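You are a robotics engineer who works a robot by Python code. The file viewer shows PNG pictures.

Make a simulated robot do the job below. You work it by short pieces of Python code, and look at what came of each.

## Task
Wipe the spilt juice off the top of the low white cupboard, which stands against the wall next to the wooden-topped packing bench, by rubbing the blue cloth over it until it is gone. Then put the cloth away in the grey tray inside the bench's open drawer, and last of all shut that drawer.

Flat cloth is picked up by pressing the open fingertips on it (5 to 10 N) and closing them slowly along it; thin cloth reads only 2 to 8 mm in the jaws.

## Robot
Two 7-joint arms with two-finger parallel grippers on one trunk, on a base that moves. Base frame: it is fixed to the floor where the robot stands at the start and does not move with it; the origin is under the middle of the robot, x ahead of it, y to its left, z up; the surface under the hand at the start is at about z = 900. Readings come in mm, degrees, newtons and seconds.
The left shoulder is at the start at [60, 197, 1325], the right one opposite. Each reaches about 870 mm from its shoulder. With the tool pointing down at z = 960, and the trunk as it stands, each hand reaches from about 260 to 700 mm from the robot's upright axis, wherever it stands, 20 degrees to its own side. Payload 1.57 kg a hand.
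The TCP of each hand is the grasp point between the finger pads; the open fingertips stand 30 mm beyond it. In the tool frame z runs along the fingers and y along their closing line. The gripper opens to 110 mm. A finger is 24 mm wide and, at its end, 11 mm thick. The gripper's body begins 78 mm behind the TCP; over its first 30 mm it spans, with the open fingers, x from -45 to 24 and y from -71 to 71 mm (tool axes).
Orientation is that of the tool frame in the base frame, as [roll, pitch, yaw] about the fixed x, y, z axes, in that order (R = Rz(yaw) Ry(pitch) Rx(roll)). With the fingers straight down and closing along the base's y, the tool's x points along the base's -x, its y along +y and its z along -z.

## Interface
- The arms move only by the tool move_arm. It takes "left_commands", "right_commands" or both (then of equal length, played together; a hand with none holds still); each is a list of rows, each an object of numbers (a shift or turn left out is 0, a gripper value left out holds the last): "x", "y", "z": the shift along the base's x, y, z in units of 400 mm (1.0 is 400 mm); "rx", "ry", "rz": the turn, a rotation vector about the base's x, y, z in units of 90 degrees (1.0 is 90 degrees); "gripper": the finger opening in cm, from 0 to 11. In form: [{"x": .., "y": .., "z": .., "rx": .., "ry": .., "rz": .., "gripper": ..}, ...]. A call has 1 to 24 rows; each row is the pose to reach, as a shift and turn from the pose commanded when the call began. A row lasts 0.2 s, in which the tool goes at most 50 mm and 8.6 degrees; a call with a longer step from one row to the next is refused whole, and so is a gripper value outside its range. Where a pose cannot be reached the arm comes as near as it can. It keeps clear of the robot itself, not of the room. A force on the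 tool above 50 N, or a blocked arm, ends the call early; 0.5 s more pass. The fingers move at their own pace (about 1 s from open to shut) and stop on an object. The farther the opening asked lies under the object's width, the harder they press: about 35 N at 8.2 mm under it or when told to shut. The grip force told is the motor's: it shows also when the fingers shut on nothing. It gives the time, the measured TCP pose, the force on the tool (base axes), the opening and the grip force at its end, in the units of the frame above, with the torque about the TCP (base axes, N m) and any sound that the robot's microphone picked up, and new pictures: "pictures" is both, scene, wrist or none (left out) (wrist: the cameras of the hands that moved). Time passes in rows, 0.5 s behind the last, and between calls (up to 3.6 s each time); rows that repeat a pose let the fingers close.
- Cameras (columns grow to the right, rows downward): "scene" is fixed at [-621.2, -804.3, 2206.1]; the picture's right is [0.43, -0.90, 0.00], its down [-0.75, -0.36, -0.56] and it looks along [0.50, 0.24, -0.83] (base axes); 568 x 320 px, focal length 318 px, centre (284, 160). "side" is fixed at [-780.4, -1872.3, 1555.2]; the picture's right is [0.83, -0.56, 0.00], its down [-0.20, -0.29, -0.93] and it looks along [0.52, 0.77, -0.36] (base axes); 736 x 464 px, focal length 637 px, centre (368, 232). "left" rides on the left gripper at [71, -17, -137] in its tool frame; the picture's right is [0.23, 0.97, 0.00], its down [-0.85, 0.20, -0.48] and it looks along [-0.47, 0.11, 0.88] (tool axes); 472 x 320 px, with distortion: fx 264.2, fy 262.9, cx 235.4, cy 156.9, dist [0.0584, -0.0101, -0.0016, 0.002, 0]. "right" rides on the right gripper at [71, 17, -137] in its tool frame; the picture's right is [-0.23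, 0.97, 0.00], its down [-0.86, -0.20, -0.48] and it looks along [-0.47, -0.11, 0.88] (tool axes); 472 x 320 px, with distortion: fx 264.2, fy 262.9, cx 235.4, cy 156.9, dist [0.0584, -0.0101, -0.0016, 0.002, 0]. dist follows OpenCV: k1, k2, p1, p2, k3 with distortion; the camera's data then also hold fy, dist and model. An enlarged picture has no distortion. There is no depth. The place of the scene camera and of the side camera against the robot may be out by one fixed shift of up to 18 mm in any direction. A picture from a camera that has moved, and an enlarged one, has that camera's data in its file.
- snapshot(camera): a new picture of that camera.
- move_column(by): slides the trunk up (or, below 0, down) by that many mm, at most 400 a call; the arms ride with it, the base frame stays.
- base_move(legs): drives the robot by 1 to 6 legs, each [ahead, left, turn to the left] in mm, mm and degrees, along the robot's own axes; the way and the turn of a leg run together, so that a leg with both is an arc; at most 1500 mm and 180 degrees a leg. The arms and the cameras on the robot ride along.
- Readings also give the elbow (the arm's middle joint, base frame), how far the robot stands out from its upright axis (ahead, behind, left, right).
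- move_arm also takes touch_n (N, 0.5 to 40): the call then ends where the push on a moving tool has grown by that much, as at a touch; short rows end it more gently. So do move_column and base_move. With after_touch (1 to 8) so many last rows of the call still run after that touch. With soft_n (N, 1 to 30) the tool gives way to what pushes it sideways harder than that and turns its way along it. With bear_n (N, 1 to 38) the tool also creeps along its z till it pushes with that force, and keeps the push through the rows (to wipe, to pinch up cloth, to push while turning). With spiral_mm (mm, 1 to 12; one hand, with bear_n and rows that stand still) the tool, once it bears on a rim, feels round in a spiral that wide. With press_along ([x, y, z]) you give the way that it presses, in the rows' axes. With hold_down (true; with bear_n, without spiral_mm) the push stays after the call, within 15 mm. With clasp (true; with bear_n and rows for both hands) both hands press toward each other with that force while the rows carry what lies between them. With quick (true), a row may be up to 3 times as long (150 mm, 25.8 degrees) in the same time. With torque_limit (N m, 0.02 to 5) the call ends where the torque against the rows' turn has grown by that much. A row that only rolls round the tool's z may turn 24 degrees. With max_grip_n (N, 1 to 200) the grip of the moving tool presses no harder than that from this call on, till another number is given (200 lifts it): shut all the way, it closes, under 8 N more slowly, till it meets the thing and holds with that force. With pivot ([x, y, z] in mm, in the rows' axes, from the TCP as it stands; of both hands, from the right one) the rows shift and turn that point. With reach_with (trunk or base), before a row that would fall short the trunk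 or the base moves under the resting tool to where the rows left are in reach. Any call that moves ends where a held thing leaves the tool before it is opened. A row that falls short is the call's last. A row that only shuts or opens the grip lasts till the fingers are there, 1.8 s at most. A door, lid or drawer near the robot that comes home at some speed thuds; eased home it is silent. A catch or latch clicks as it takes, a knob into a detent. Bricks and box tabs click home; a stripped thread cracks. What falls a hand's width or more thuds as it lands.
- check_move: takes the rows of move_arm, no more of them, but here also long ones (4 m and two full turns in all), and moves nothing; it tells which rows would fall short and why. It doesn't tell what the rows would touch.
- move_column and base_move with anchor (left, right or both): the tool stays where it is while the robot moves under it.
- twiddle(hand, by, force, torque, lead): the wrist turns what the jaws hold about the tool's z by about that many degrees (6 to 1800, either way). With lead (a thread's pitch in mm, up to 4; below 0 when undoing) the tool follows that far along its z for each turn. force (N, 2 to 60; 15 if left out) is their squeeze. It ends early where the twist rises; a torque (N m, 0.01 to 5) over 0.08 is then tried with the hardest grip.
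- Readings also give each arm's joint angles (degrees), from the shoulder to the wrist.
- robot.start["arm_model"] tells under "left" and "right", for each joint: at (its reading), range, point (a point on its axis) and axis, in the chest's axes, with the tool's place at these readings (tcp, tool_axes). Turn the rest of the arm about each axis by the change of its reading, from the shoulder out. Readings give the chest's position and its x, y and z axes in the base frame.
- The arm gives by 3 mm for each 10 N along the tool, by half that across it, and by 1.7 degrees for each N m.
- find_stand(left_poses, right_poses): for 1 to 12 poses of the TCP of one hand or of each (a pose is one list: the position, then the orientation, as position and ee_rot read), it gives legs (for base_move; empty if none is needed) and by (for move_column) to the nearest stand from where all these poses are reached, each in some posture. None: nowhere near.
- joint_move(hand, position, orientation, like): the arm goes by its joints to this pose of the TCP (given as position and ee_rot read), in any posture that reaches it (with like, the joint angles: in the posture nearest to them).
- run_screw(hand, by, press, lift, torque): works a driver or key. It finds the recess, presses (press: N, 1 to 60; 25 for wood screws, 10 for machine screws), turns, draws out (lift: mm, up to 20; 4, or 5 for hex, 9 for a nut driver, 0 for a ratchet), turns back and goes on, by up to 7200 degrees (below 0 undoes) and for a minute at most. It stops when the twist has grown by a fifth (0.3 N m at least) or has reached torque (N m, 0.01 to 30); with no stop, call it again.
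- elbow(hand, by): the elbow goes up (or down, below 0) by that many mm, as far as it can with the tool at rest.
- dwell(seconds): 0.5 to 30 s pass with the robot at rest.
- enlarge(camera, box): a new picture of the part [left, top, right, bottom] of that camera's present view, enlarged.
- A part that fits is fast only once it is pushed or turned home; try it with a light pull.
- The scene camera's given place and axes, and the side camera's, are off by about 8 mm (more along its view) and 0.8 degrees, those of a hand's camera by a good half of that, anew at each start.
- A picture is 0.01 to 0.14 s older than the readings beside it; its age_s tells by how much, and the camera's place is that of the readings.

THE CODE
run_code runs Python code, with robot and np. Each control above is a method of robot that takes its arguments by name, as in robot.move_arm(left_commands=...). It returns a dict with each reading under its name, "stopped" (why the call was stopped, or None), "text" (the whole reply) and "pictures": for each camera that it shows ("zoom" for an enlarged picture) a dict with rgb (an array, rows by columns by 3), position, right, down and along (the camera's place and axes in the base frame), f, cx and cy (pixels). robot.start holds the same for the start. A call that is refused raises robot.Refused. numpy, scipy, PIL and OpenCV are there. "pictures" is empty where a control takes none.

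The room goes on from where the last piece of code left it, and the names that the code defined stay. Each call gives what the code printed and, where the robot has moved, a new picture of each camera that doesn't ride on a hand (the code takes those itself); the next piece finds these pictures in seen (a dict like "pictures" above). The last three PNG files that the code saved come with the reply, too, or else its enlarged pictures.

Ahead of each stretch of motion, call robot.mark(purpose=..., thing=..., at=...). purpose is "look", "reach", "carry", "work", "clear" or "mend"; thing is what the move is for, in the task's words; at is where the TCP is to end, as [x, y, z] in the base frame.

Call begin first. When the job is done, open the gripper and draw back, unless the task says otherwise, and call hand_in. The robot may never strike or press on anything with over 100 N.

Request:
begin()

```text
The code runs in /workdir/runs/start0.
time: 0.0
left_position: [448.5, -40.4, 1168.3]
left_ee_rot: [179.9, -0.1, -180.0]
left_ft_force: [0.6, 0.2, -0.3]
left_moment: [-0.04, -0.01, 0.0]
left_width: 110.0
left_gripper_force: 0.0
left_joint angles: [-31.1, 30.2, 0.5, 97.8, -0.3, 51.9, 31.7]
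left_elbow: [218.5, 98.9, 1575.6]
right_position: [413.3, -428.9, 1090.2]
right_ee_rot: [179.9, 0.1, 179.9]
right_ft_force: [-0.4, 0.2, -0.7]
right_moment: [-0.01, -0.01, -0.01]
right_width: 109.8
right_gripper_force: 0.1
right_joint angles: [26.4, 34.8, -8.5, 108.5, 8.1, 37.2, -39.8]
right_elbow: [240.5, -291.2, 1558.9]
trunk travel left (down, up): [-820.0, 170.0]
robot x, y, heading: [-0.5, 1.8, 0.2]
stands out: [503.0, 290.0, 287.0, 501.0]
chest position: [3.4, -1.2, 1323.3]
chest axes: [[1.0, 0.0, -0.0022], [0.0, 1.0, 0.0017], [0.0022, -0.0017, 1.0]]
at 0 s; pictures: scene, side
```

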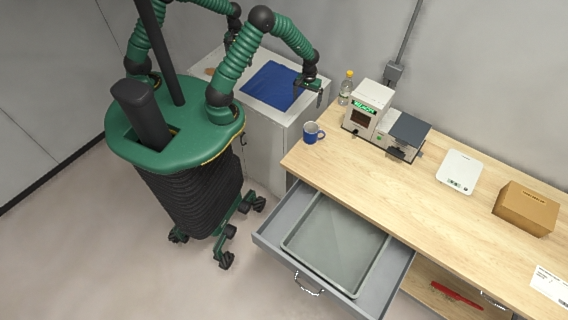

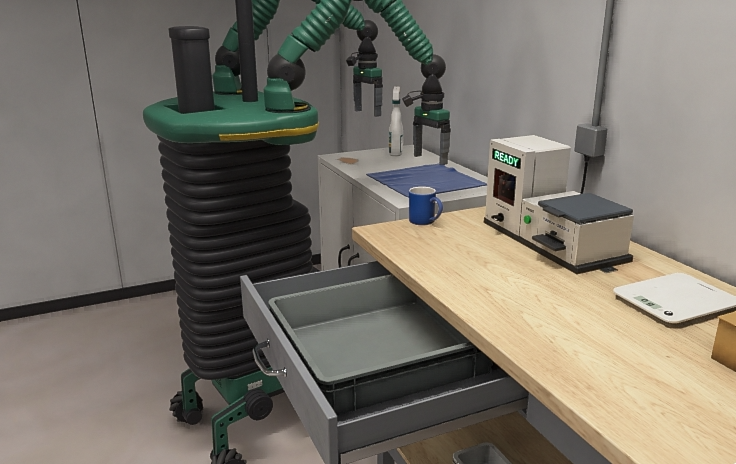

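```python
from PIL import Image
import cv2, json
print({k:v for k,v in robot.start.items() if k not in('pictures','text')})
P={}
def save(p,name,s=1):
    im=Image.fromarray(np.asarray(p['rgb']).astype(np.uint8))
    if s!=1: im=im.resize((int(im.width*s),int(im.height*s)),Image.LANCZOS)
    im.save(name)
for c in ['scene','side','left','right']:
    r=robot.snapshot(camera=c)
    P[c]=r['pictures'][c]
    print(c,{k:v for k,v in P[c].items() if k!='rgb'})
save(P['left'],'l.png',2);save(P['right'],'r.png',2);save(P['scene'],'s.png',2)
```

```text
{'stopped': None, 'time': 0.0, 'left_position': [448.5, -40.4, 1168.3], 'left_ee_rot': [179.9, -0.1, -180.0], 'left_ft_force': [0.6, 0.2, -0.3], 'left_moment': [-0.04, -0.01, 0.0], 'left_width': 110.0, 'left_gripper_force': 0.0, 'left_joint angles': [-31.1, 30.2, 0.5, 97.8, -0.3, 51.9, 31.7], 'left_elbow': [218.5, 98.9, 1575.6], 'right_position': [413.3, -428.9, 1090.2], 'right_ee_rot': [179.9, 0.1, 179.9], 'right_ft_force': [-0.4, 0.2, -0.7], 'right_moment': [-0.01, -0.01, -0.01], 'right_width': 109.8, 'right_gripper_force': 0.1, 'right_joint angles': [26.4, 34.8, -8.5, 108.5, 8.1, 37.2, -39.8], 'right_elbow': [240.5, -291.2, 1558.9], 'trunk travel left (down, up)': [-820.0, 170.0], 'robot x, y, heading': [-0.5, 1.8, 0.2], 'stands out': [503.0, 290.0, 287.0, 501.0], 'chest position': [3.4, -1.2, 1323.3], 'chest axes': [[1.0, 0.0, -0.0022], [0.0, 1.0, 0.0017], [0.0022, -0.0017, 1.0]], 'arm_model': {'left': {'at': [-31.05, 30.16, 0.54, 97.81, -0.34, 51.95, 31.73], 'range': [[-129.0, 129.0], [-18.0, 155.0], [-147.0, 147.0], [2.0, 147.0], [-164.0, 164.0], [-115.0, 115.0], [-172.0, 172.0]], 'point': [[57.3, 199.3, -99.3], [57.1, 199.5, 0.7], [97.1, 175.5, 81.4], [216.4, 103.3, 252.0], [301.5, 50.9, 219.3], [442.9, -36.6, 90.3], [443.1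, -36.7, 20.3]], 'axis': [[-0.0022, 0.0017, 1.0], [0.5159, 0.8567, -0.0004], [-0.4286, 0.2577, -0.866], [0.5228, 0.8525, -0.005], [-0.6718, 0.4156, 0.6131], [0.5259, 0.8506, -0.0003], [-0.0034, 0.0025, 1.0]], 'slides': [False, False, False, False, False, False, False], 'tcp': [443.7, -37.2, -152.6], 'tool_axes': [[-1.0, 0.0, -0.0034], [0.0, 1.0, -0.0025], [0.0034, -0.0025, -1.0]]}, 'right': {'at': [26.41, 34.77, -8.5, 108.55, 8.06, 37.16, -39.83], 'range': [[-129.0, 129.0], [-18.0, 155.0], [-147.0, 147.0], [2.0, 147.0], [-164.0, 164.0], [-115.0, 115.0], [-172.0, 172.0]], 'point': [[57.3, -195.1, -98.6], [57.1, -194.9, 1.4], [104.6, -218.4, 78.1], [238.8, -290.8, 237.1], [309.6, -343.4, 179.8], [407.8, -425.2, 12.7], [408.0, -425.3, -57.3]], 'axis': [[0.0022, -0.0017, -1.0], [0.4448, 0.8956, -0.0006], [0.509, -0.2523, 0.823], [0.5489, 0.8316, -0.0845], [0.4667, -0.3888, -0.7944], [0.6406, 0.7679, 0.0006], [0.0036, -0.0022, -1.0]], 'slides': [False, False, False, False, False, False, False], 'tcp': [408.7, -425.7, -230.3], 'tool_axes': [[-1.0, 0.0002, -0.0036], [0.0002, 1.0, -0.0022], [0.0036, -0.0022, -1.0]]}}}
scene {'position': array([-621.2, -804.3, 2206.1]), 'right': array([ 0.4329, -0.9014,  0.    ]), 'down': array([-0.7483, -0.3594, -0.5575]), 'along': array([ 0.5025,  0.2414, -0.8302]), 'f': 317.6, 'cx': 284.0, 'cy': 160.0, 'age_s': 0.048}
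side {'position': array([ -780.4, -1872.3,  1555.2]), 'right': array([ 0.8279, -0.5609,  0.    ]), 'down': array([-0.1996, -0.2946, -0.9346]), 'along': array([ 0.5242,  0.7737, -0.3558]), 'f': 637.4, 'cx': 368.0, 'cy': 232.0, 'age_s': 0.05}
left {'position': array([ 378.2,  -58.7, 1305.6]), 'right': array([-0.2271,  0.9738,  0.0018]), 'down': array([0.8555, 0.1987, 0.4783]), 'along': array([ 0.4655,  0.1103, -0.8782]), 'f': 264.2, 'cx': 235.4, 'cy': 156.9, 'fy': 262.9, 'dist': array([ 0.0584, -0.0101, -0.0016,  0.002 ,  0.    ]), 'model': 'radial', 'age_s': 0.039}
right {'position': array([ 342.7, -413.3, 1226.9]), 'right': array([ 2.264e-01,  9.740e-01, -3.000e-04]), 'down': array([ 0.8555, -0.1986,  0.4781]), 'along': array([ 0.4655, -0.1084, -0.8783]), 'f': 264.2, 'cx': 235.4, 'cy': 156.9, 'fy': 262.9, 'dist': array([ 0.0584, -0.0101, -0.0016,  0.002 ,  0.    ]), 'model': 'radial', 'age_s': 0.039}
at 0 s; pictures: l.png, r.png, s.png
```

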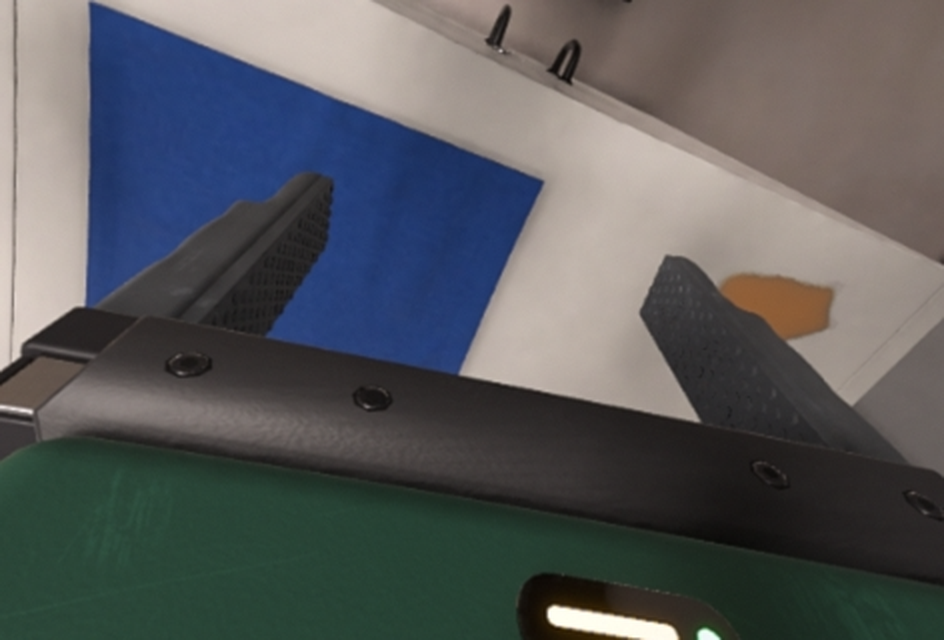

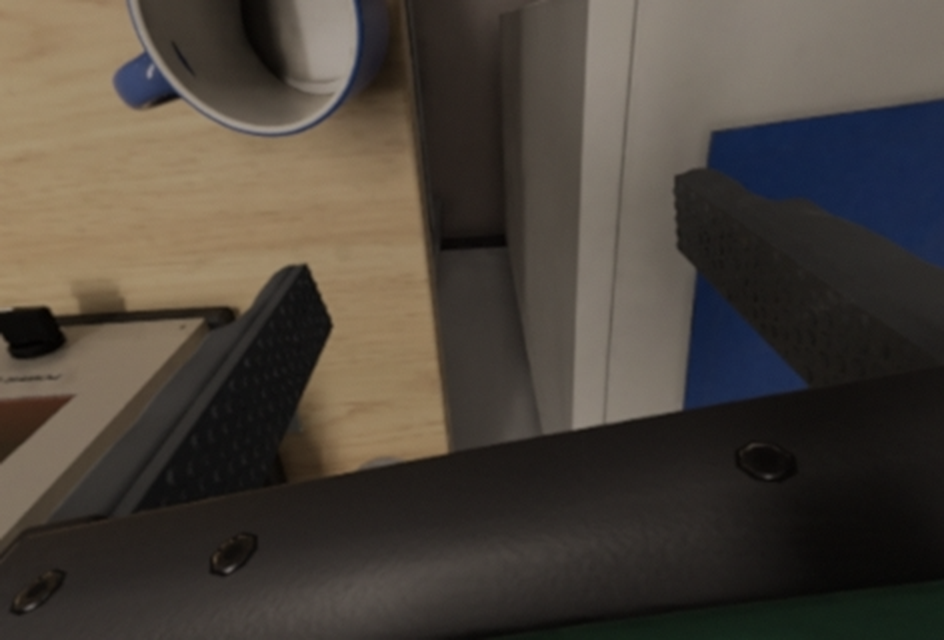

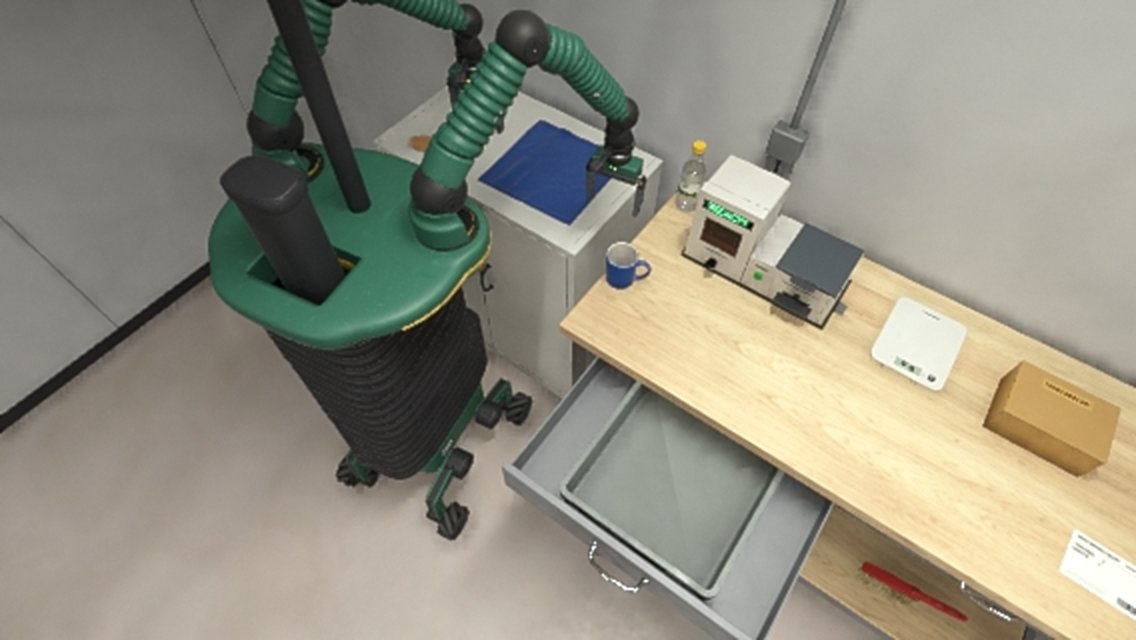

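```python
Z={}
def zoom(c,box,name):
    r=robot.enlarge(camera=c,box=box)
    p=r['pictures']['zoom']; Z[name]=p
    save(p,name+'.png')
    print(name,p['rgb'].shape,{k:v for k,v in p.items() if k!='rgb'})
    return p
zoom('scene',[170,20,350,140],'a');zoom('side',[300,70,510,230],'b');zoom('side',[220,220,560,464],'c')
```

```text
a (320, 568, 3) {'position': array([-621.2, -804.3, 2206.1]), 'right': array([ 0.4329, -0.9014,  0.    ]), 'down': array([-0.7483, -0.3594, -0.5575]), 'along': array([ 0.5025,  0.2414, -0.8302]), 'f': 847.0, 'cx': 348.0, 'cy': 373.3, 'age_s': 0.048}
b (464, 736, 3) {'position': array([ -780.4, -1872.3,  1555.2]), 'right': array([ 0.8279, -0.5609,  0.    ]), 'down': array([-0.1996, -0.2946, -0.9346]), 'along': array([ 0.5242,  0.7737, -0.3558]), 'f': 1848.5, 'cx': 260.7, 'cy': 469.8, 'age_s': 0.05}
c (464, 736, 3) {'position': array([ -780.4, -1872.3,  1555.2]), 'right': array([ 0.8279, -0.5609,  0.    ]), 'down': array([-0.1996, -0.2946, -0.9346]), 'along': array([ 0.5242,  0.7737, -0.3558]), 'f': 1212.1, 'cx': 326.2, 'cy': 22.8, 'age_s': 0.05}
at 0 s; pictures: a.png, b.png, c.png
```

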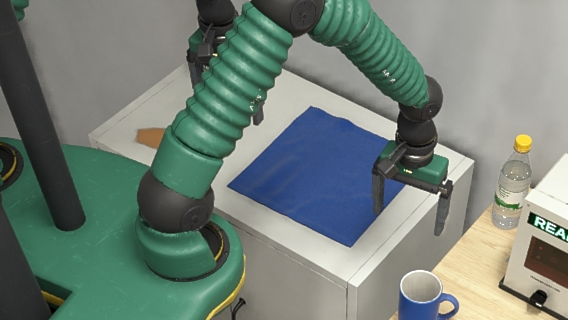

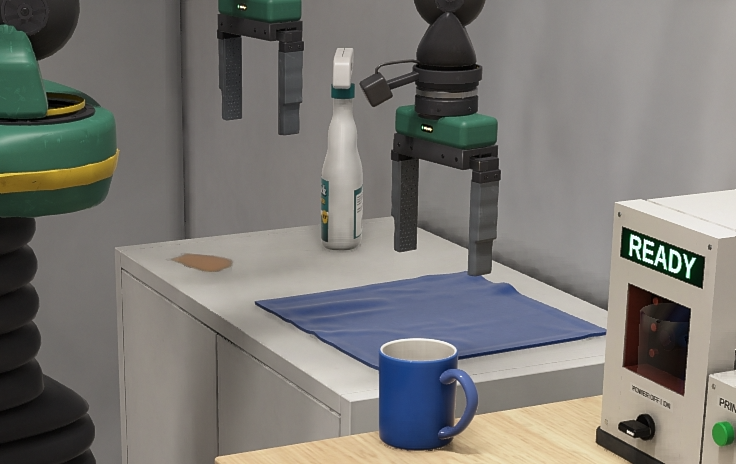

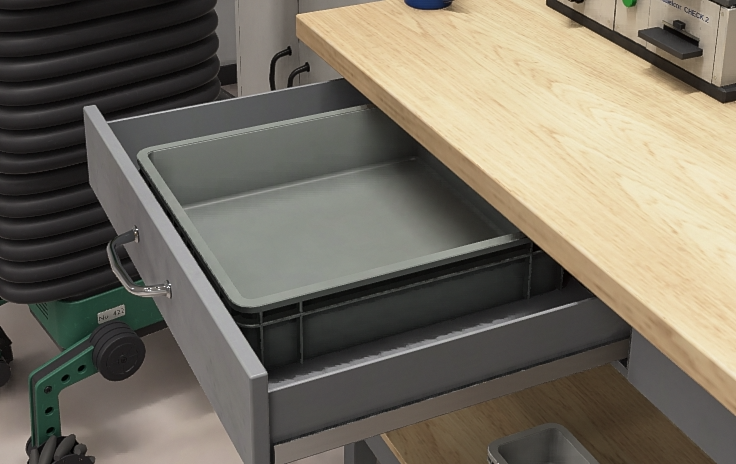

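```python
def ray(p,u,v):
    if 'dist' in p:
        K=np.array([[p['f'],0,p['cx']],[0,p.get('fy',p['f']),p['cy']],[0,0,1]])
        x,y=cv2.undistortPoints(np.array([[[u,v]]],float),K,np.array(p['dist']))[0,0]
    else: x,y=(u-p['cx'])/p['f'],(v-p['cy'])/p['f']
    d=x*np.array(p['right'])+y*np.array(p['down'])+np.array(p['along'])
    return np.array(p['position'],float),d/np.linalg.norm(d)
def onz(p,u,v,z):
    o,d=ray(p,u,v); return o+d*(z-o[2])/d[2]
def tri(*obs):
    A=np.zeros((3,3));b=np.zeros(3);R=[]
    for p,u,v in obs:
        o,d=ray(p,u,v);M=np.eye(3)-np.outer(d,d);A+=M;b+=M@o;R.append((o,M))
    X=np.linalg.solve(A,b)
    return X.round(1),[round(float(np.linalg.norm(M@(X-o))),1) for o,M in R]
def proj(p,X):
    d=np.array(X,float)-p['position']; c=np.array([d@p['right'],d@p['down'],d@p['along']])
    if 'dist' in p:
        K=np.array([[p['f'],0,p['cx']],[0,p.get('fy',p['f']),p['cy']],[0,0,1]])
        return cv2.projectPoints(c[None],np.zeros(3),np.zeros(3),K,np.array(p['dist']))[0][0,0]
    return np.array([p['cx']+p['f']*c[0]/c[2],p['cy']+p['f']*c[1]/c[2]])
a,b,c=Z['a'],Z['b'],Z['c'];L,R_=P['left'],P['right']
print('cloth near-left',tri((a,227,186),(b,255,302),(L,543/2,181/2)))
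print('cloth near-right',tri((a,350,247),(R_,711/2,130/2),(L,90/2,2/2)))
print('cloth near-right hands',tri((R_,711/2,130/2),(L,90/2,2/2)))
print('cloth far-left',tri((a,311,106),(b,468,272)))
print('cup near-left',tri((a,89,136),(b,116,248)))
print('cup near-right',tri((a,356,287),(b,349,402)))
print('stain',tri((a,152,137),(b,203,262),(L,778/2,303/2)))
S=P['scene']
print('bench corner',tri((S,560/2,324/2),(c,296,15)))
print('drawer front top left',tri((S,504/2,466/2),(c,85,107)))
print('drawer front top right',tri((S,735/2,640/2),(c,252,377)))
print('tray near left',tri((S,562/2,490/2),(c,139,152)))
print('tray near right',tri((S,710/2,598/2),(c,243,311)))
print('handle L',tri((S,595/2,543/2),(c,135,235)))
print('handle R',tri((S,646/2,581/2),(c,168,290)))
```

```text
cloth near-left (array([473.9,   9.9, 922.8]), [4.0, 10.2, 12.4])
cloth near-right (array([ 428.7, -295.6,  916.4]), [10.6, 4.3, 7.5])
cloth near-right hands (array([ 425.8, -293.2,  908.4]), [0.5, 0.5])
cloth far-left (array([800.5, -29. , 918.5]), [4.0, 4.0])
cup near-left (array([495.7, 383.3, 910.3]), [1.9, 1.9])
cup near-right (array([ 360.2, -353.4,  909.6]), [3.8, 3.8])
stain (array([531.1, 228.7, 922.7]), [11.1, 14.1, 14.1])
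bench corner (array([ 147.9, -415.4,  909.1]), [3.0, 3.0])
drawer front top left (array([-217.3, -455.8,  865.9]), [2.7, 2.7])
drawer front top right (array([ -310. , -1029.2,   821. ]), [13.2, 13.2])
tray near left (array([-205.3, -592.7,  851.9]), [3.7, 3.7])
tray near right (array([-269.2, -955.8,  841.2]), [6.8, 6.8])
handle L (array([-265.1, -700. ,  803.9]), [3.2, 3.2])
handle R (array([-288.4, -828.1,  804.8]), [4.6, 4.6])
at 0 s; pictures: none, as the robot has not moved
```

```python
def ortho(p,z,xr,yr,res=1.0,grid=50):
    xs=np.arange(xr[1],xr[0],-res); ys=np.arange(yr[1],yr[0],-res)
    X,Y=np.meshgrid(xs,ys,indexing='ij')
    D=np.stack([X,Y,np.full_like(X,z)],-1)-p['position']
    cx_,cy_,cz=D@p['right'],D@p['down'],D@p['along']
    x,y=cx_/cz,cy_/cz
    bad=cz<=0
    if 'dist' in p:
        k1,k2,p1,p2,k3=p['dist'];r2=x*x+y*y;bad|=r2>2
        f=1+k1*r2+k2*r2*r2
        x,y=x*f+2*p1*x*y+p2*(r2+2*x*x),y*f+p1*(r2+2*y*y)+2*p2*x*y
    u=p['cx']+p['f']*x;v=p['cy']+p.get('fy',p['f'])*y
    u[bad]=-10
    im=cv2.remap(np.asarray(p['rgb']).astype(np.uint8),(u-0.5).astype(np.float32),(v-0.5).astype(np.float32),cv2.INTER_CUBIC)
    im=np.ascontiguousarray(im)
    if grid:
        ov=im.copy()
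        for gx in range(int(np.ceil(xr[0]/grid))*grid,xr[1],grid):
            r=int((xr[1]-gx)/res);cv2.line(ov,(0,r),(im.shape[1],r),(255,255,0),1)
        for gy in range(int(np.ceil(yr[0]/grid))*grid,yr[1],grid):
            cc=int((yr[1]-gy)/res);cv2.line(ov,(cc,0),(cc,im.shape[0]),(255,255,0),1)
        im=cv2.addWeighted(im,0.75,ov,0.25,0)
        for gx in range(int(np.ceil(xr[0]/grid))*grid,xr[1],grid):
            r=int((xr[1]-gx)/res);cv2.putText(im,str(gx),(2,r-2),0,0.4,(255,0,0),1)
        for gy in range(int(np.ceil(yr[0]/grid))*grid,yr[1],grid):
            cc=int((yr[1]-gy)/res);cv2.putText(im,str(gy),(cc+2,12),0,0.4,(255,0,0),1)
    return im
for n,p in [('oa',a),('ob',b),('ol',L)]:
    Image.fromarray(ortho(p,903,(300,950),(-450,450))).save(n+'.png')
```

```text
at 0 s; pictures: oa.png, ob.png, ol.png
```

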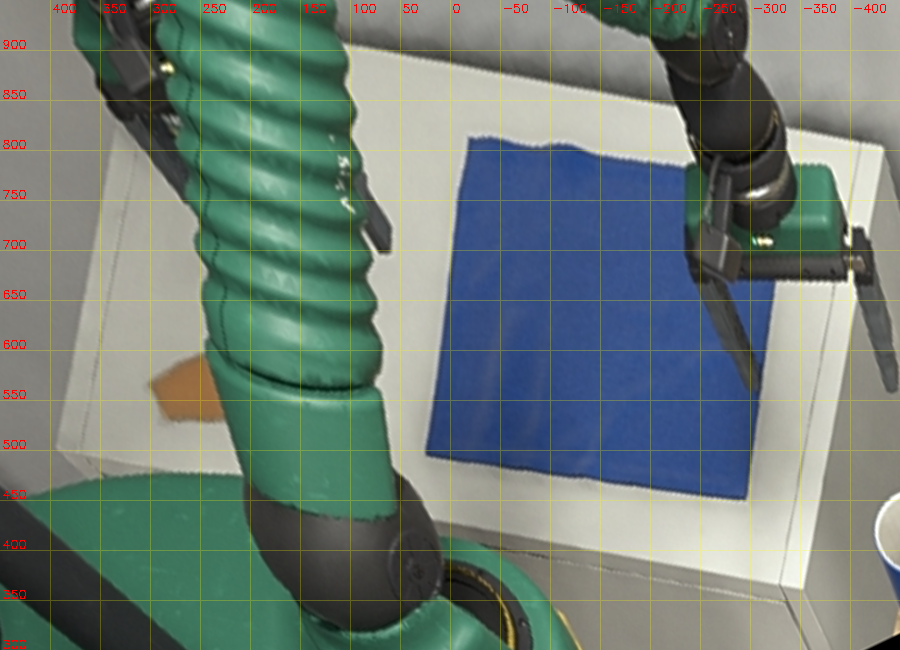

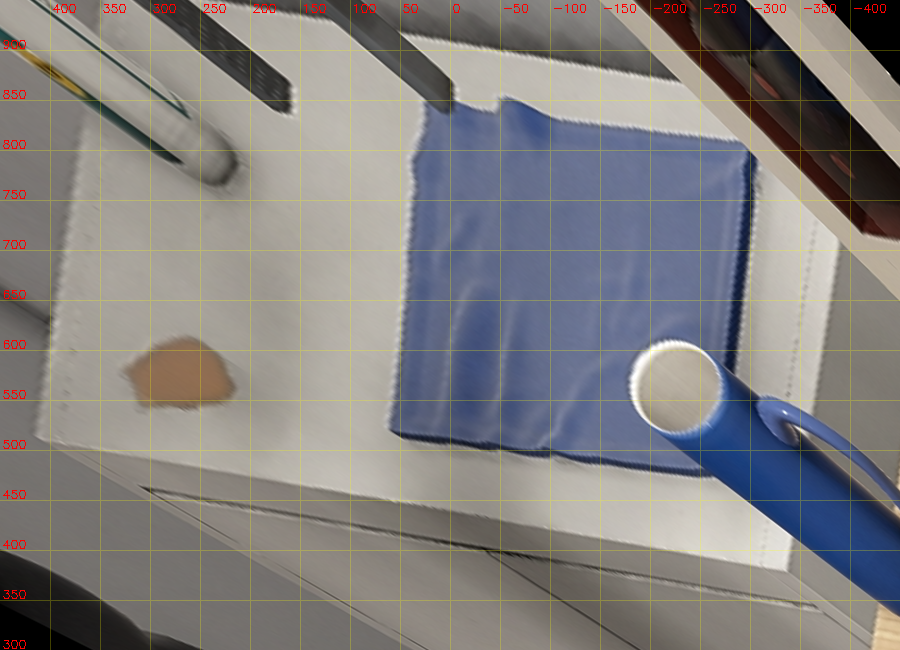

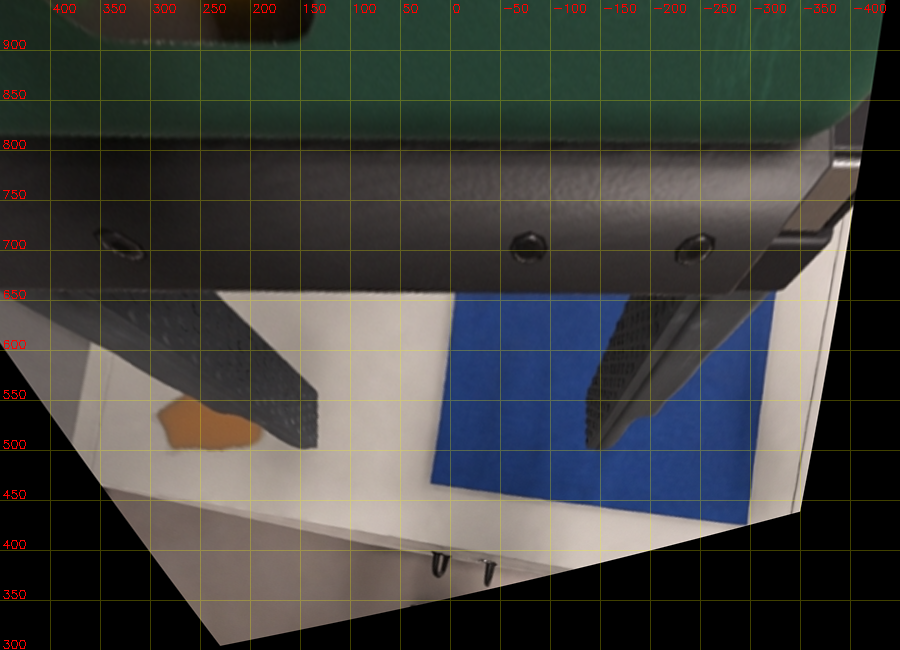

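```python
zoom('scene',[270,60,366,114],'d');zoom('side',[340,70,470,175],'e');zoom('scene',[235,160,435,320],'f')
save(Z['d'],'d.png',2);save(Z['e'],'e.png',1.5);save(Z['f'],'f.png',2)
```

```text
d (320, 568, 3) {'position': array([-621.2, -804.3, 2206.1]), 'right': array([ 0.4329, -0.9014,  0.    ]), 'down': array([-0.7483, -0.3594, -0.5575]), 'along': array([ 0.5025,  0.2414, -0.8302]), 'f': 1879.3, 'cx': 82.8, 'cy': 591.9, 'age_s': 0.048}
e (464, 736, 3) {'position': array([ -780.4, -1872.3,  1555.2]), 'right': array([ 0.8279, -0.5609,  0.    ]), 'down': array([-0.1996, -0.2946, -0.9346]), 'along': array([ 0.5242,  0.7737, -0.3558]), 'f': 2816.8, 'cx': 204.5, 'cy': 715.9, 'age_s': 0.05}
f (320, 568, 3) {'position': array([-621.2, -804.3, 2206.1]), 'right': array([ 0.4329, -0.9014,  0.    ]), 'down': array([-0.7483, -0.3594, -0.5575]), 'along': array([ 0.5025,  0.2414, -0.8302]), 'f': 635.3, 'cx': 182.0, 'cy': 0.0, 'age_s': 0.048}
at 0 s; pictures: d.png, e.png, f.png
```

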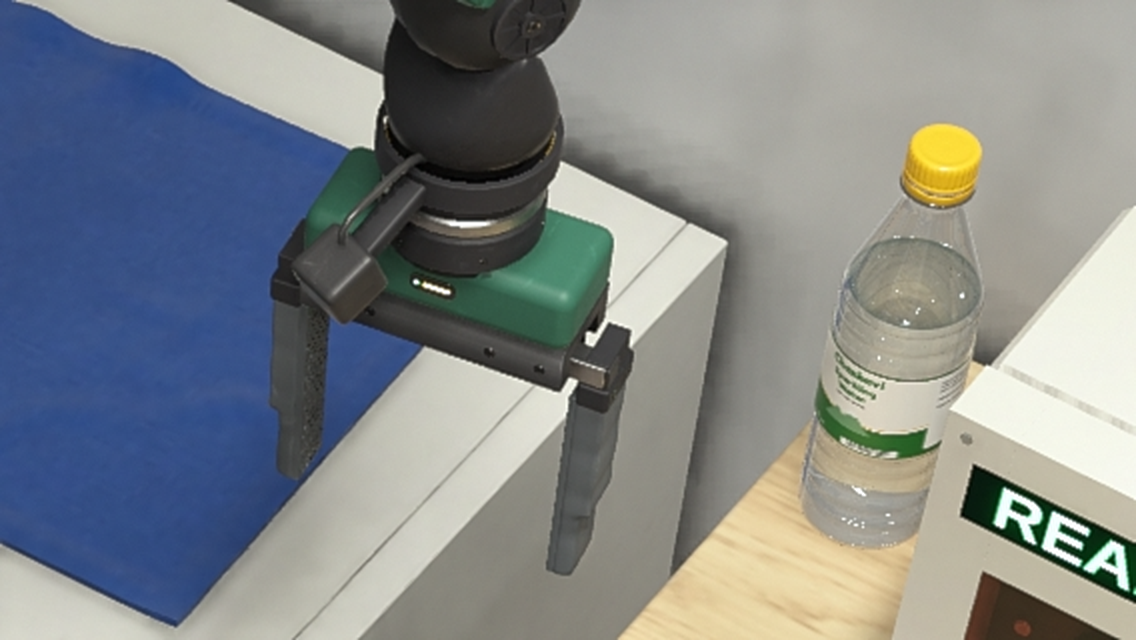

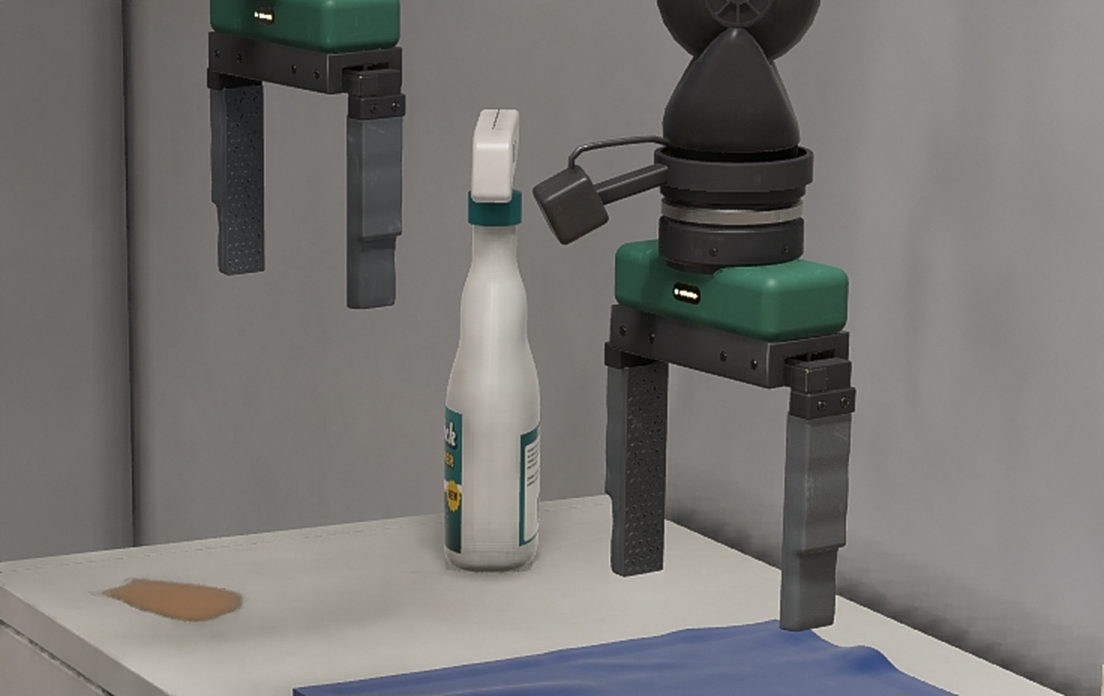

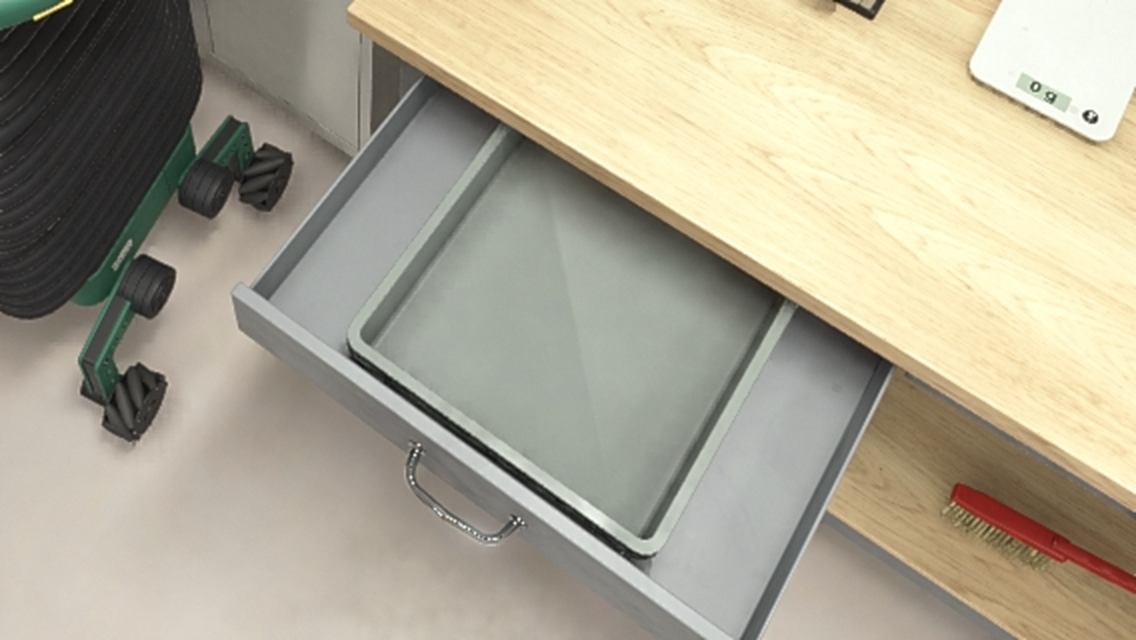

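```python
from scipy.optimize import least_squares
from scipy.spatial.transform import Rotation as Rot
d,e,f=Z['d'],Z['e'],Z['f']
def adj(p,q):
    Rm=Rot.from_rotvec(np.radians(q[3:6])).as_matrix();o=dict(p)
    o['position']=p['position']+q[:3]
    for k in('right','down','along'):o[k]=Rm@p[k]
    return o
rp=np.array([413.3,-428.9,1060.2]);lp=np.array([448.5,-40.4,1138.3])
known=[(0,d,298/2,479/2,rp+[-12,55,0]),(0,d,570/2,576/2,rp+[-12,-66,0]),
 (1,e,644/1.5,574/1.5,rp+[0,55,0]),(1,e,813/1.5,628/1.5,rp+[0,-66,0]),
 (1,e,246/1.5,273/1.5,lp+[0,55,0]),(1,e,376/1.5,307/1.5,lp+[0,-66,0])]
free=[([(0,a,227,186),(1,b,255,302),(2,L,543/2,181/2)],903),
 ([(0,d,177/2,625/2),(3,R_,711/2,130/2),(2,L,90/2,2/2)],903),
 ([(0,a,89,136),(1,b,116,248)],900),([(0,a,356,287),(1,b,349,402)],900),
 ([(0,f,347/2,12/2),(1,c,296,15)],None),
 ([(0,f,232/2,292/2),(1,c,84,107)],None),
 ([(0,f,417/2,447/2),(1,c,135,235)],None),([(0,f,519/2,521/2),(1,c,168,290)],None)]
X0=[tri(*[(p,u,v) for _,p,u,v in o])[0] for o,_ in free]
def res(x):
    q=x[:24].reshape(4,6);sh=x[24:27];X=x[27:].reshape(-1,3);r=[]
    Q=q.copy();Q[:2,:3]+=sh
    for i,p,u,v,W in known:
        r+=list((proj(adj(p,Q[i]),W)-[u,v])/p['f']*np.linalg.norm(W-p['position'])/2)
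    for (o,z),W in zip(free,X):
        for i,p,u,v in o: r+=list((proj(adj(p,Q[i]),W)-[u,v])/p['f']*np.linalg.norm(W-p['position'])/2)
        if z: r.append((W[2]-z)/6)
    for i in range(4):
        s=1 if i<2 else .5
        r+=list(q[i,:3]/(6*s))+list(q[i,3:]/(.6*s))
    return np.r_[r,sh/10]
sol=least_squares(res,np.r_[np.zeros(27),np.ravel(X0)])
Q=sol.x[:24].reshape(4,6).copy();Q[:2,:3]+=sol.x[24:27]
np.set_printoptions(suppress=True,precision=2)
print(sol.cost,Q,sol.x[27:].reshape(-1,3),sep='\n')
Image.fromarray(ortho(adj(S,Q[0]),850,(-500,400),(-1300,-200),1.2)).save('oa.png')
Image.fromarray(ortho(adj(S,Q[0]),0,(-1500,800),(-1500,1000),3,200)).save('ob.png')
Image.fromarray(ortho(adj(b,Q[1]),900,(300,950),(-450,450))).save('ol.png')
def rows_to(cur,pts):
    return [dict(x=(p[0]-cur[0])/400,y=(p[1]-cur[1])/400,z=(p[2]-cur[2])/400) for p in pts]
cur=np.array(robot.start['left_position'])
for t in [(540,-115,928),(560,-120,928),(580,-130,928),(605,-159,928),(590,-90,928)]:
    print(t,robot.check_move(left_commands=rows_to(cur,[t]))['text'])
```

```text
8.365542690806135
[[ 1.75 -4.76 -4.55 -0.17  0.28  0.38]
 [-0.6  -4.89 -3.91  0.15  0.69  0.18]
 [ 3.45 -2.39  0.95 -0.18 -0.25 -0.07]
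 [ 2.58 -4.37 -0.92 -0.26 -0.13 -0.12]]
[[ 473.5    14.58  904.12]
 [ 430.83 -299.74  905.58]
 [ 479.96  380.52  898.49]
 [ 349.6  -354.49  897.75]
 [ 133.47 -420.21  900.02]
 [-229.36 -457.67  859.67]
 [-276.33 -705.25  799.41]
 [-297.57 -832.11  799.66]]
(540, -115, 928) every row is in reach
(560, -120, 928) every row is in reach
(580, -130, 928) left hand would fall short: row 1 (row 1: the arm is stretched; short by 12.0 mm and 0.0 degrees; the last pose is in reach with the trunk moved by -50.0 mm; with reach_with the robot looks for a place from which the rows are in reach)
(605, -159, 928) left hand would fall short: row 1 (row 1: the arm would meet the robot's body; short by 67.0 mm and 0.0 degrees; no clear posture reaches the last pose from here; it does with the base 71.0 mm ahead and -71.0 to the left; it does with the tool turned by [-21.0, -21.0, 0.0] degrees about the base axes; with reach_with the robot looks for a place from which the rows are in reach)
(590, -90, 928) every row is in reach
at 0 s; pictures: scene, side, oa.png, ob.png, ol.png
```

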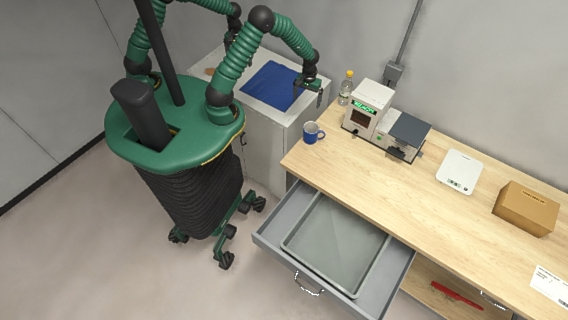

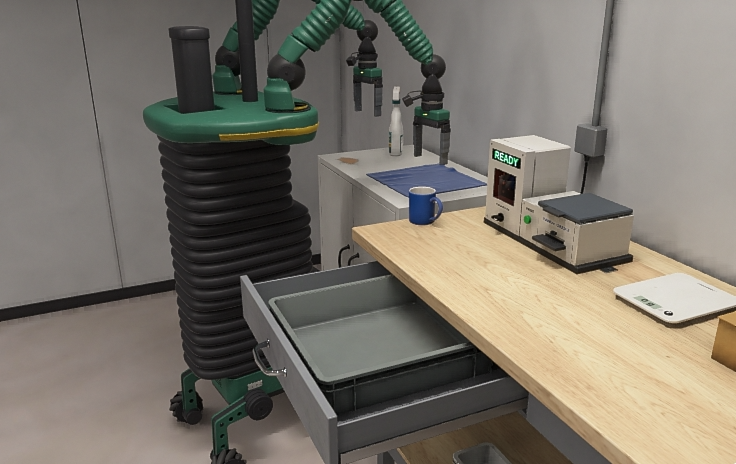

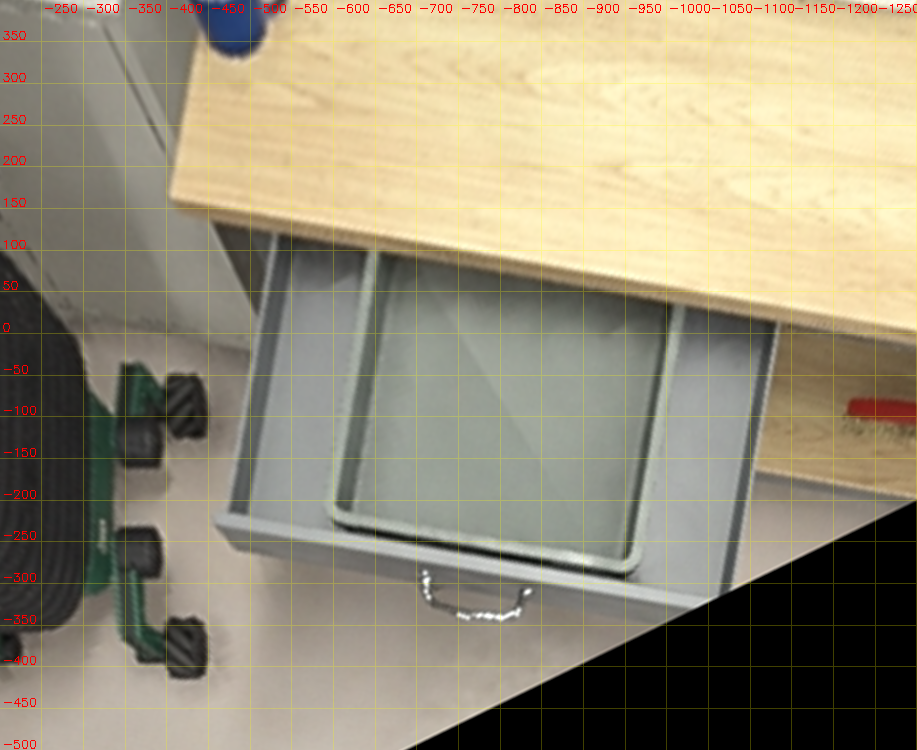

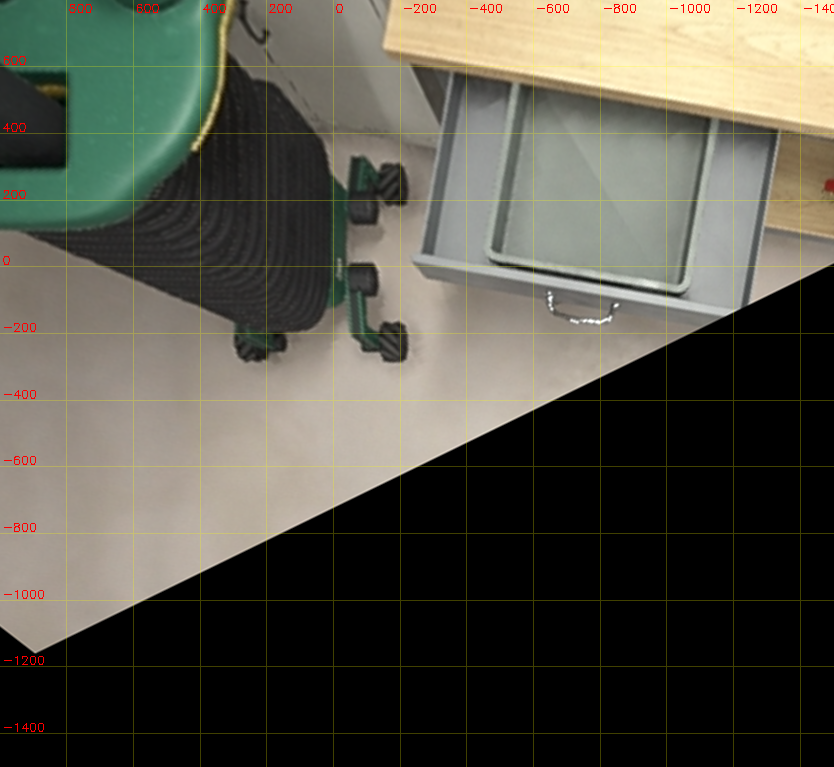

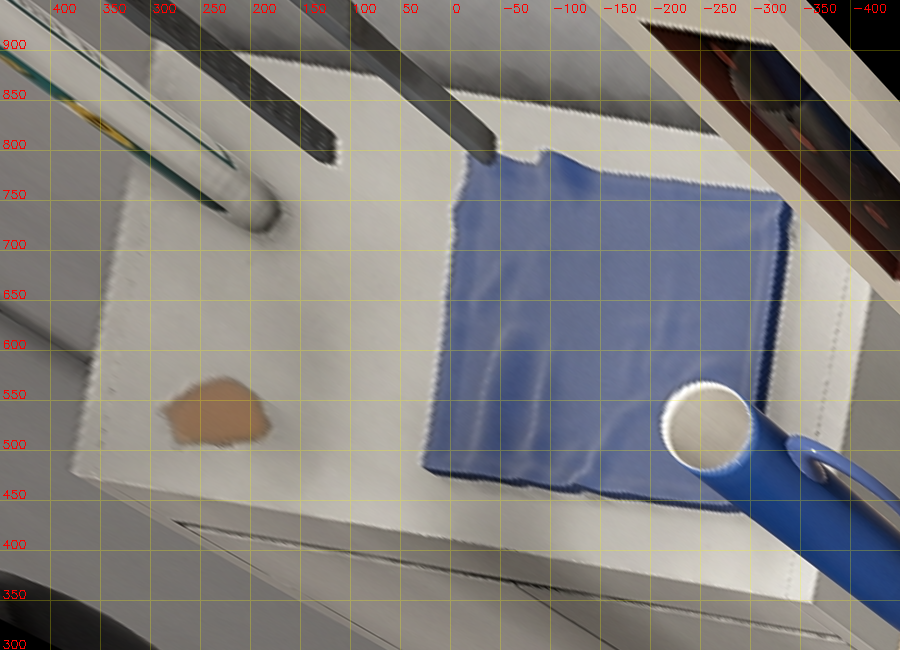

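```python
from scipy.interpolate import make_interp_spline
ST=dict(robot.start)
def upd(r,show=True):
    ST.update({k:v for k,v in r.items() if k not in('pictures',)})
    if show: print(r['text'])
    return r
def bez(ctrl,n=400):
    ctrl=np.array(ctrl,float);t=np.linspace(0,1,n)[:,None,None];p=np.repeat(ctrl[None],n,0)
    while p.shape[1]>1: p=p[:,:-1]*(1-t)+p[:,1:]*t
    return p[:,0]
def ease(n,a=0.3):
    t=(np.arange(n)+.5)/n; v=np.minimum(1,np.minimum(t,1-t)/a); v=np.sin(v*np.pi/2)
    return np.cumsum(v)/v.sum()
def path_rows(ctrl,rv=(0,0,0),n=None,grip=None,vmax=42):
    p=bez(ctrl);s=np.r_[0,np.cumsum(np.linalg.norm(np.diff(p,axis=0),axis=1))];rv=np.array(rv,float)
    if n is None:
        for n in range(3,25):
            m=np.diff(np.r_[0,ease(n)]).max()
            if m*s[-1]<=vmax and m*np.linalg.norm(rv)<=8.2:break
    rows=[]
    for w in ease(n):
        q=np.array([np.interp(w*s[-1],s,p[:,i]) for i in range(3)])-p[0];r=rv*w/90
        row=dict(x=q[0]/400,y=q[1]/400,z=q[2]/400,rx=r[0],ry=r[1],rz=r[2])
        if grip is not None: row['gripper']=grip[0]+(grip[1]-grip[0])*w
        rows.append({k:round(float(v),5) for k,v in row.items()})
    return rows
G=np.array([563,-110,943.])
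rows=path_rows([cur,[540,-95,1110],[563,-110,1030],G],rv=(0,0,-90))
ck=robot.check_move(left_commands=rows)['text'];print(len(rows),ck)
if 'every row' in ck:
    robot.mark(purpose='reach',thing='blue cloth',at=[563,-110,932])
    r=upd(robot.move_arm(left_commands=rows,pictures='wrist'))
    save(r['pictures']['left'],'l.png',2)
    zoom('side',[300,70,510,230],'g')
```

```text
14 every row is in reach
time: 3.3
left_position: [564.2, -110.0, 941.9]
left_ee_rot: [-179.9, 0.1, 90.0]
left_ft_force: [-0.6, 0.0, 0.8]
left_moment: [0.01, 0.0, -0.02]
left_width: 110.0
left_gripper_force: 0.1
left_joint angles: [-25.0, 82.2, 16.7, 43.7, -20.0, 55.8, -51.2]
left_elbow: [337.3, 58.4, 1332.9]
right_position: [413.5, -428.8, 1090.7]
right_ee_rot: [179.9, 0.0, 179.9]
right_ft_force: [-0.1, 0.7, 0.4]
right_moment: [-0.01, 0.0, -0.02]
right_width: 109.8
right_gripper_force: 0.0
right_joint angles: [26.4, 34.6, -8.5, 108.6, 8.0, 37.3, -39.8]
right_elbow: [240.9, -291.4, 1559.9]
left joints allow a turn about the tool's z of: [130.0, -30.0]
trunk travel left (down, up): [-820.0, 170.0]
robot x, y, heading: [-0.5, 1.8, 0.2]
stands out: [635.0, 290.0, 284.0, 501.0]
chest position: [4.0, -2.7, 1323.0]
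chest axes: [[1.0, 0.0, -0.0026], [0.0, 1.0, 0.0019], [0.0026, -0.0019, 1.0]]
g (464, 736, 3) {'position': array([ -780.4, -1872.3,  1555.2]), 'right': array([ 0.83, -0.56,  0.  ]), 'down': array([-0.2 , -0.29, -0.93]), 'along': array([ 0.52,  0.77, -0.36]), 'f': 1848.5, 'cx': 260.7, 'cy': 469.8, 'age_s': 0.048}
at 3 s; pictures: scene, side, l.png, g.png
```

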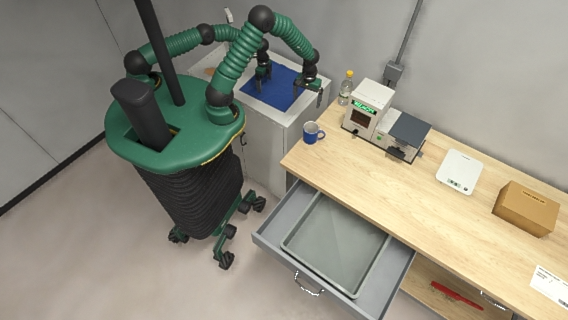

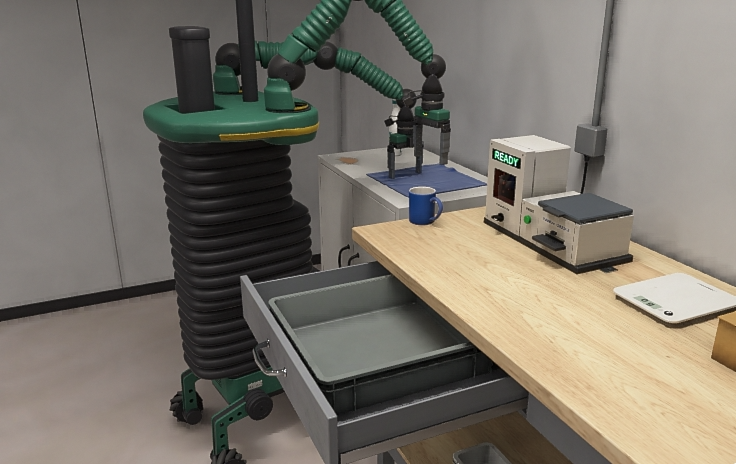

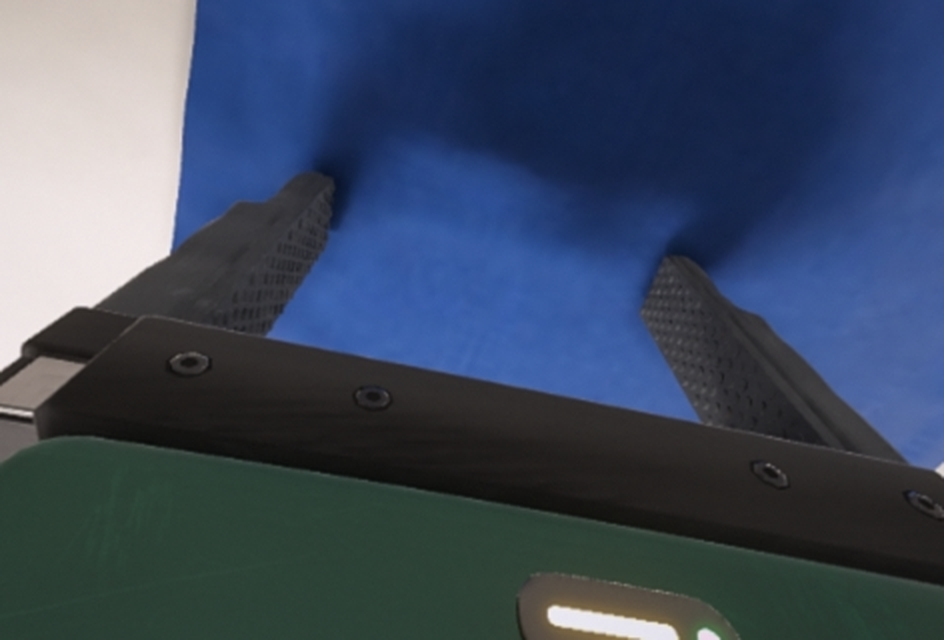

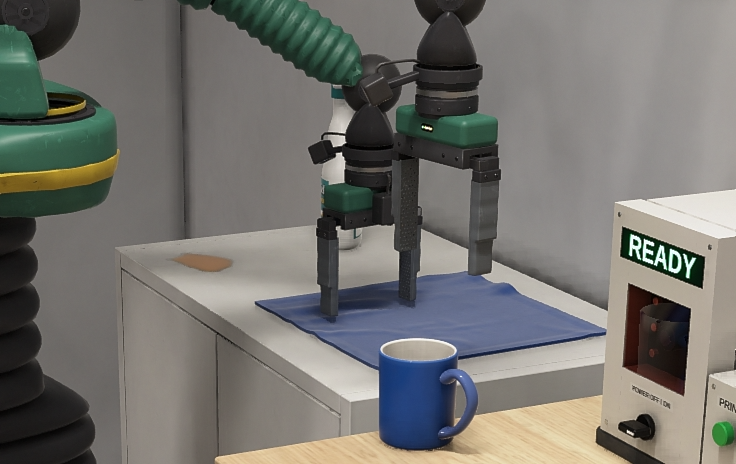

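```python
def brief(r,h='left'):
    upd(r,False)
    print('t',r['time'],'stop',r['stopped'],'pos',r[h+'_position'],'rot',r[h+'_ee_rot'],'F',r[h+'_ft_force'],'M',r[h+'_moment'],'w',r[h+'_width'],'gf',r[h+'_gripper_force'],{k:v for k,v in r.items() if k not in robot.start})
robot.mark(purpose='reach',thing='blue cloth',at=[563,-110,932])
r=robot.move_arm(left_commands=[dict(z=0)]*4,bear_n=8);brief(r)
if r['left_ft_force'][2]>5:
    r=robot.move_arm(left_commands=[dict(gripper=float(g)) for g in np.linspace(11,0,17)[1:]],bear_n=8,pictures='wrist');brief(r)
    save(r['pictures']['left'],'l.png',2)
_=zoom('side',[300,70,510,230],'g')
```

```text
t 4.6 stop None pos [563.9, -111.4, 932.8] rot [-179.9, 0.1, 90.0] F [-0.2, 1.2, 7.9] M [0.0, 0.08, 0.0] w 110.0 gf 0.1 {'left_mean force': [-0.19, 0.02, 2.5], 'right_mean force': [-0.22, 0.03, 0.01], "left joints allow a turn about the tool's z of": [130.0, -10.0]}
t 8.9 stop None pos [562.8, -111.1, 933.9] rot [179.7, 0.2, 89.9] F [-0.5, 0.4, 8.0] M [-0.01, -0.04, -0.03] w 8.6 gf 27.4 {'left_mean force': [-0.1, 0.19, 8.03], 'right_mean force': [0.0, 0.03, 0.02], "left joints allow a turn about the tool's z of": [130.0, -10.0]}
g (464, 736, 3) {'position': array([ -780.4, -1872.3,  1555.2]), 'right': array([ 0.83, -0.56,  0.  ]), 'down': array([-0.2 , -0.29, -0.93]), 'along': array([ 0.52,  0.77, -0.36]), 'f': 1848.5, 'cx': 260.7, 'cy': 469.8, 'age_s': 0.028}
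at 9 s; pictures: scene, side, l.png, g.png
```

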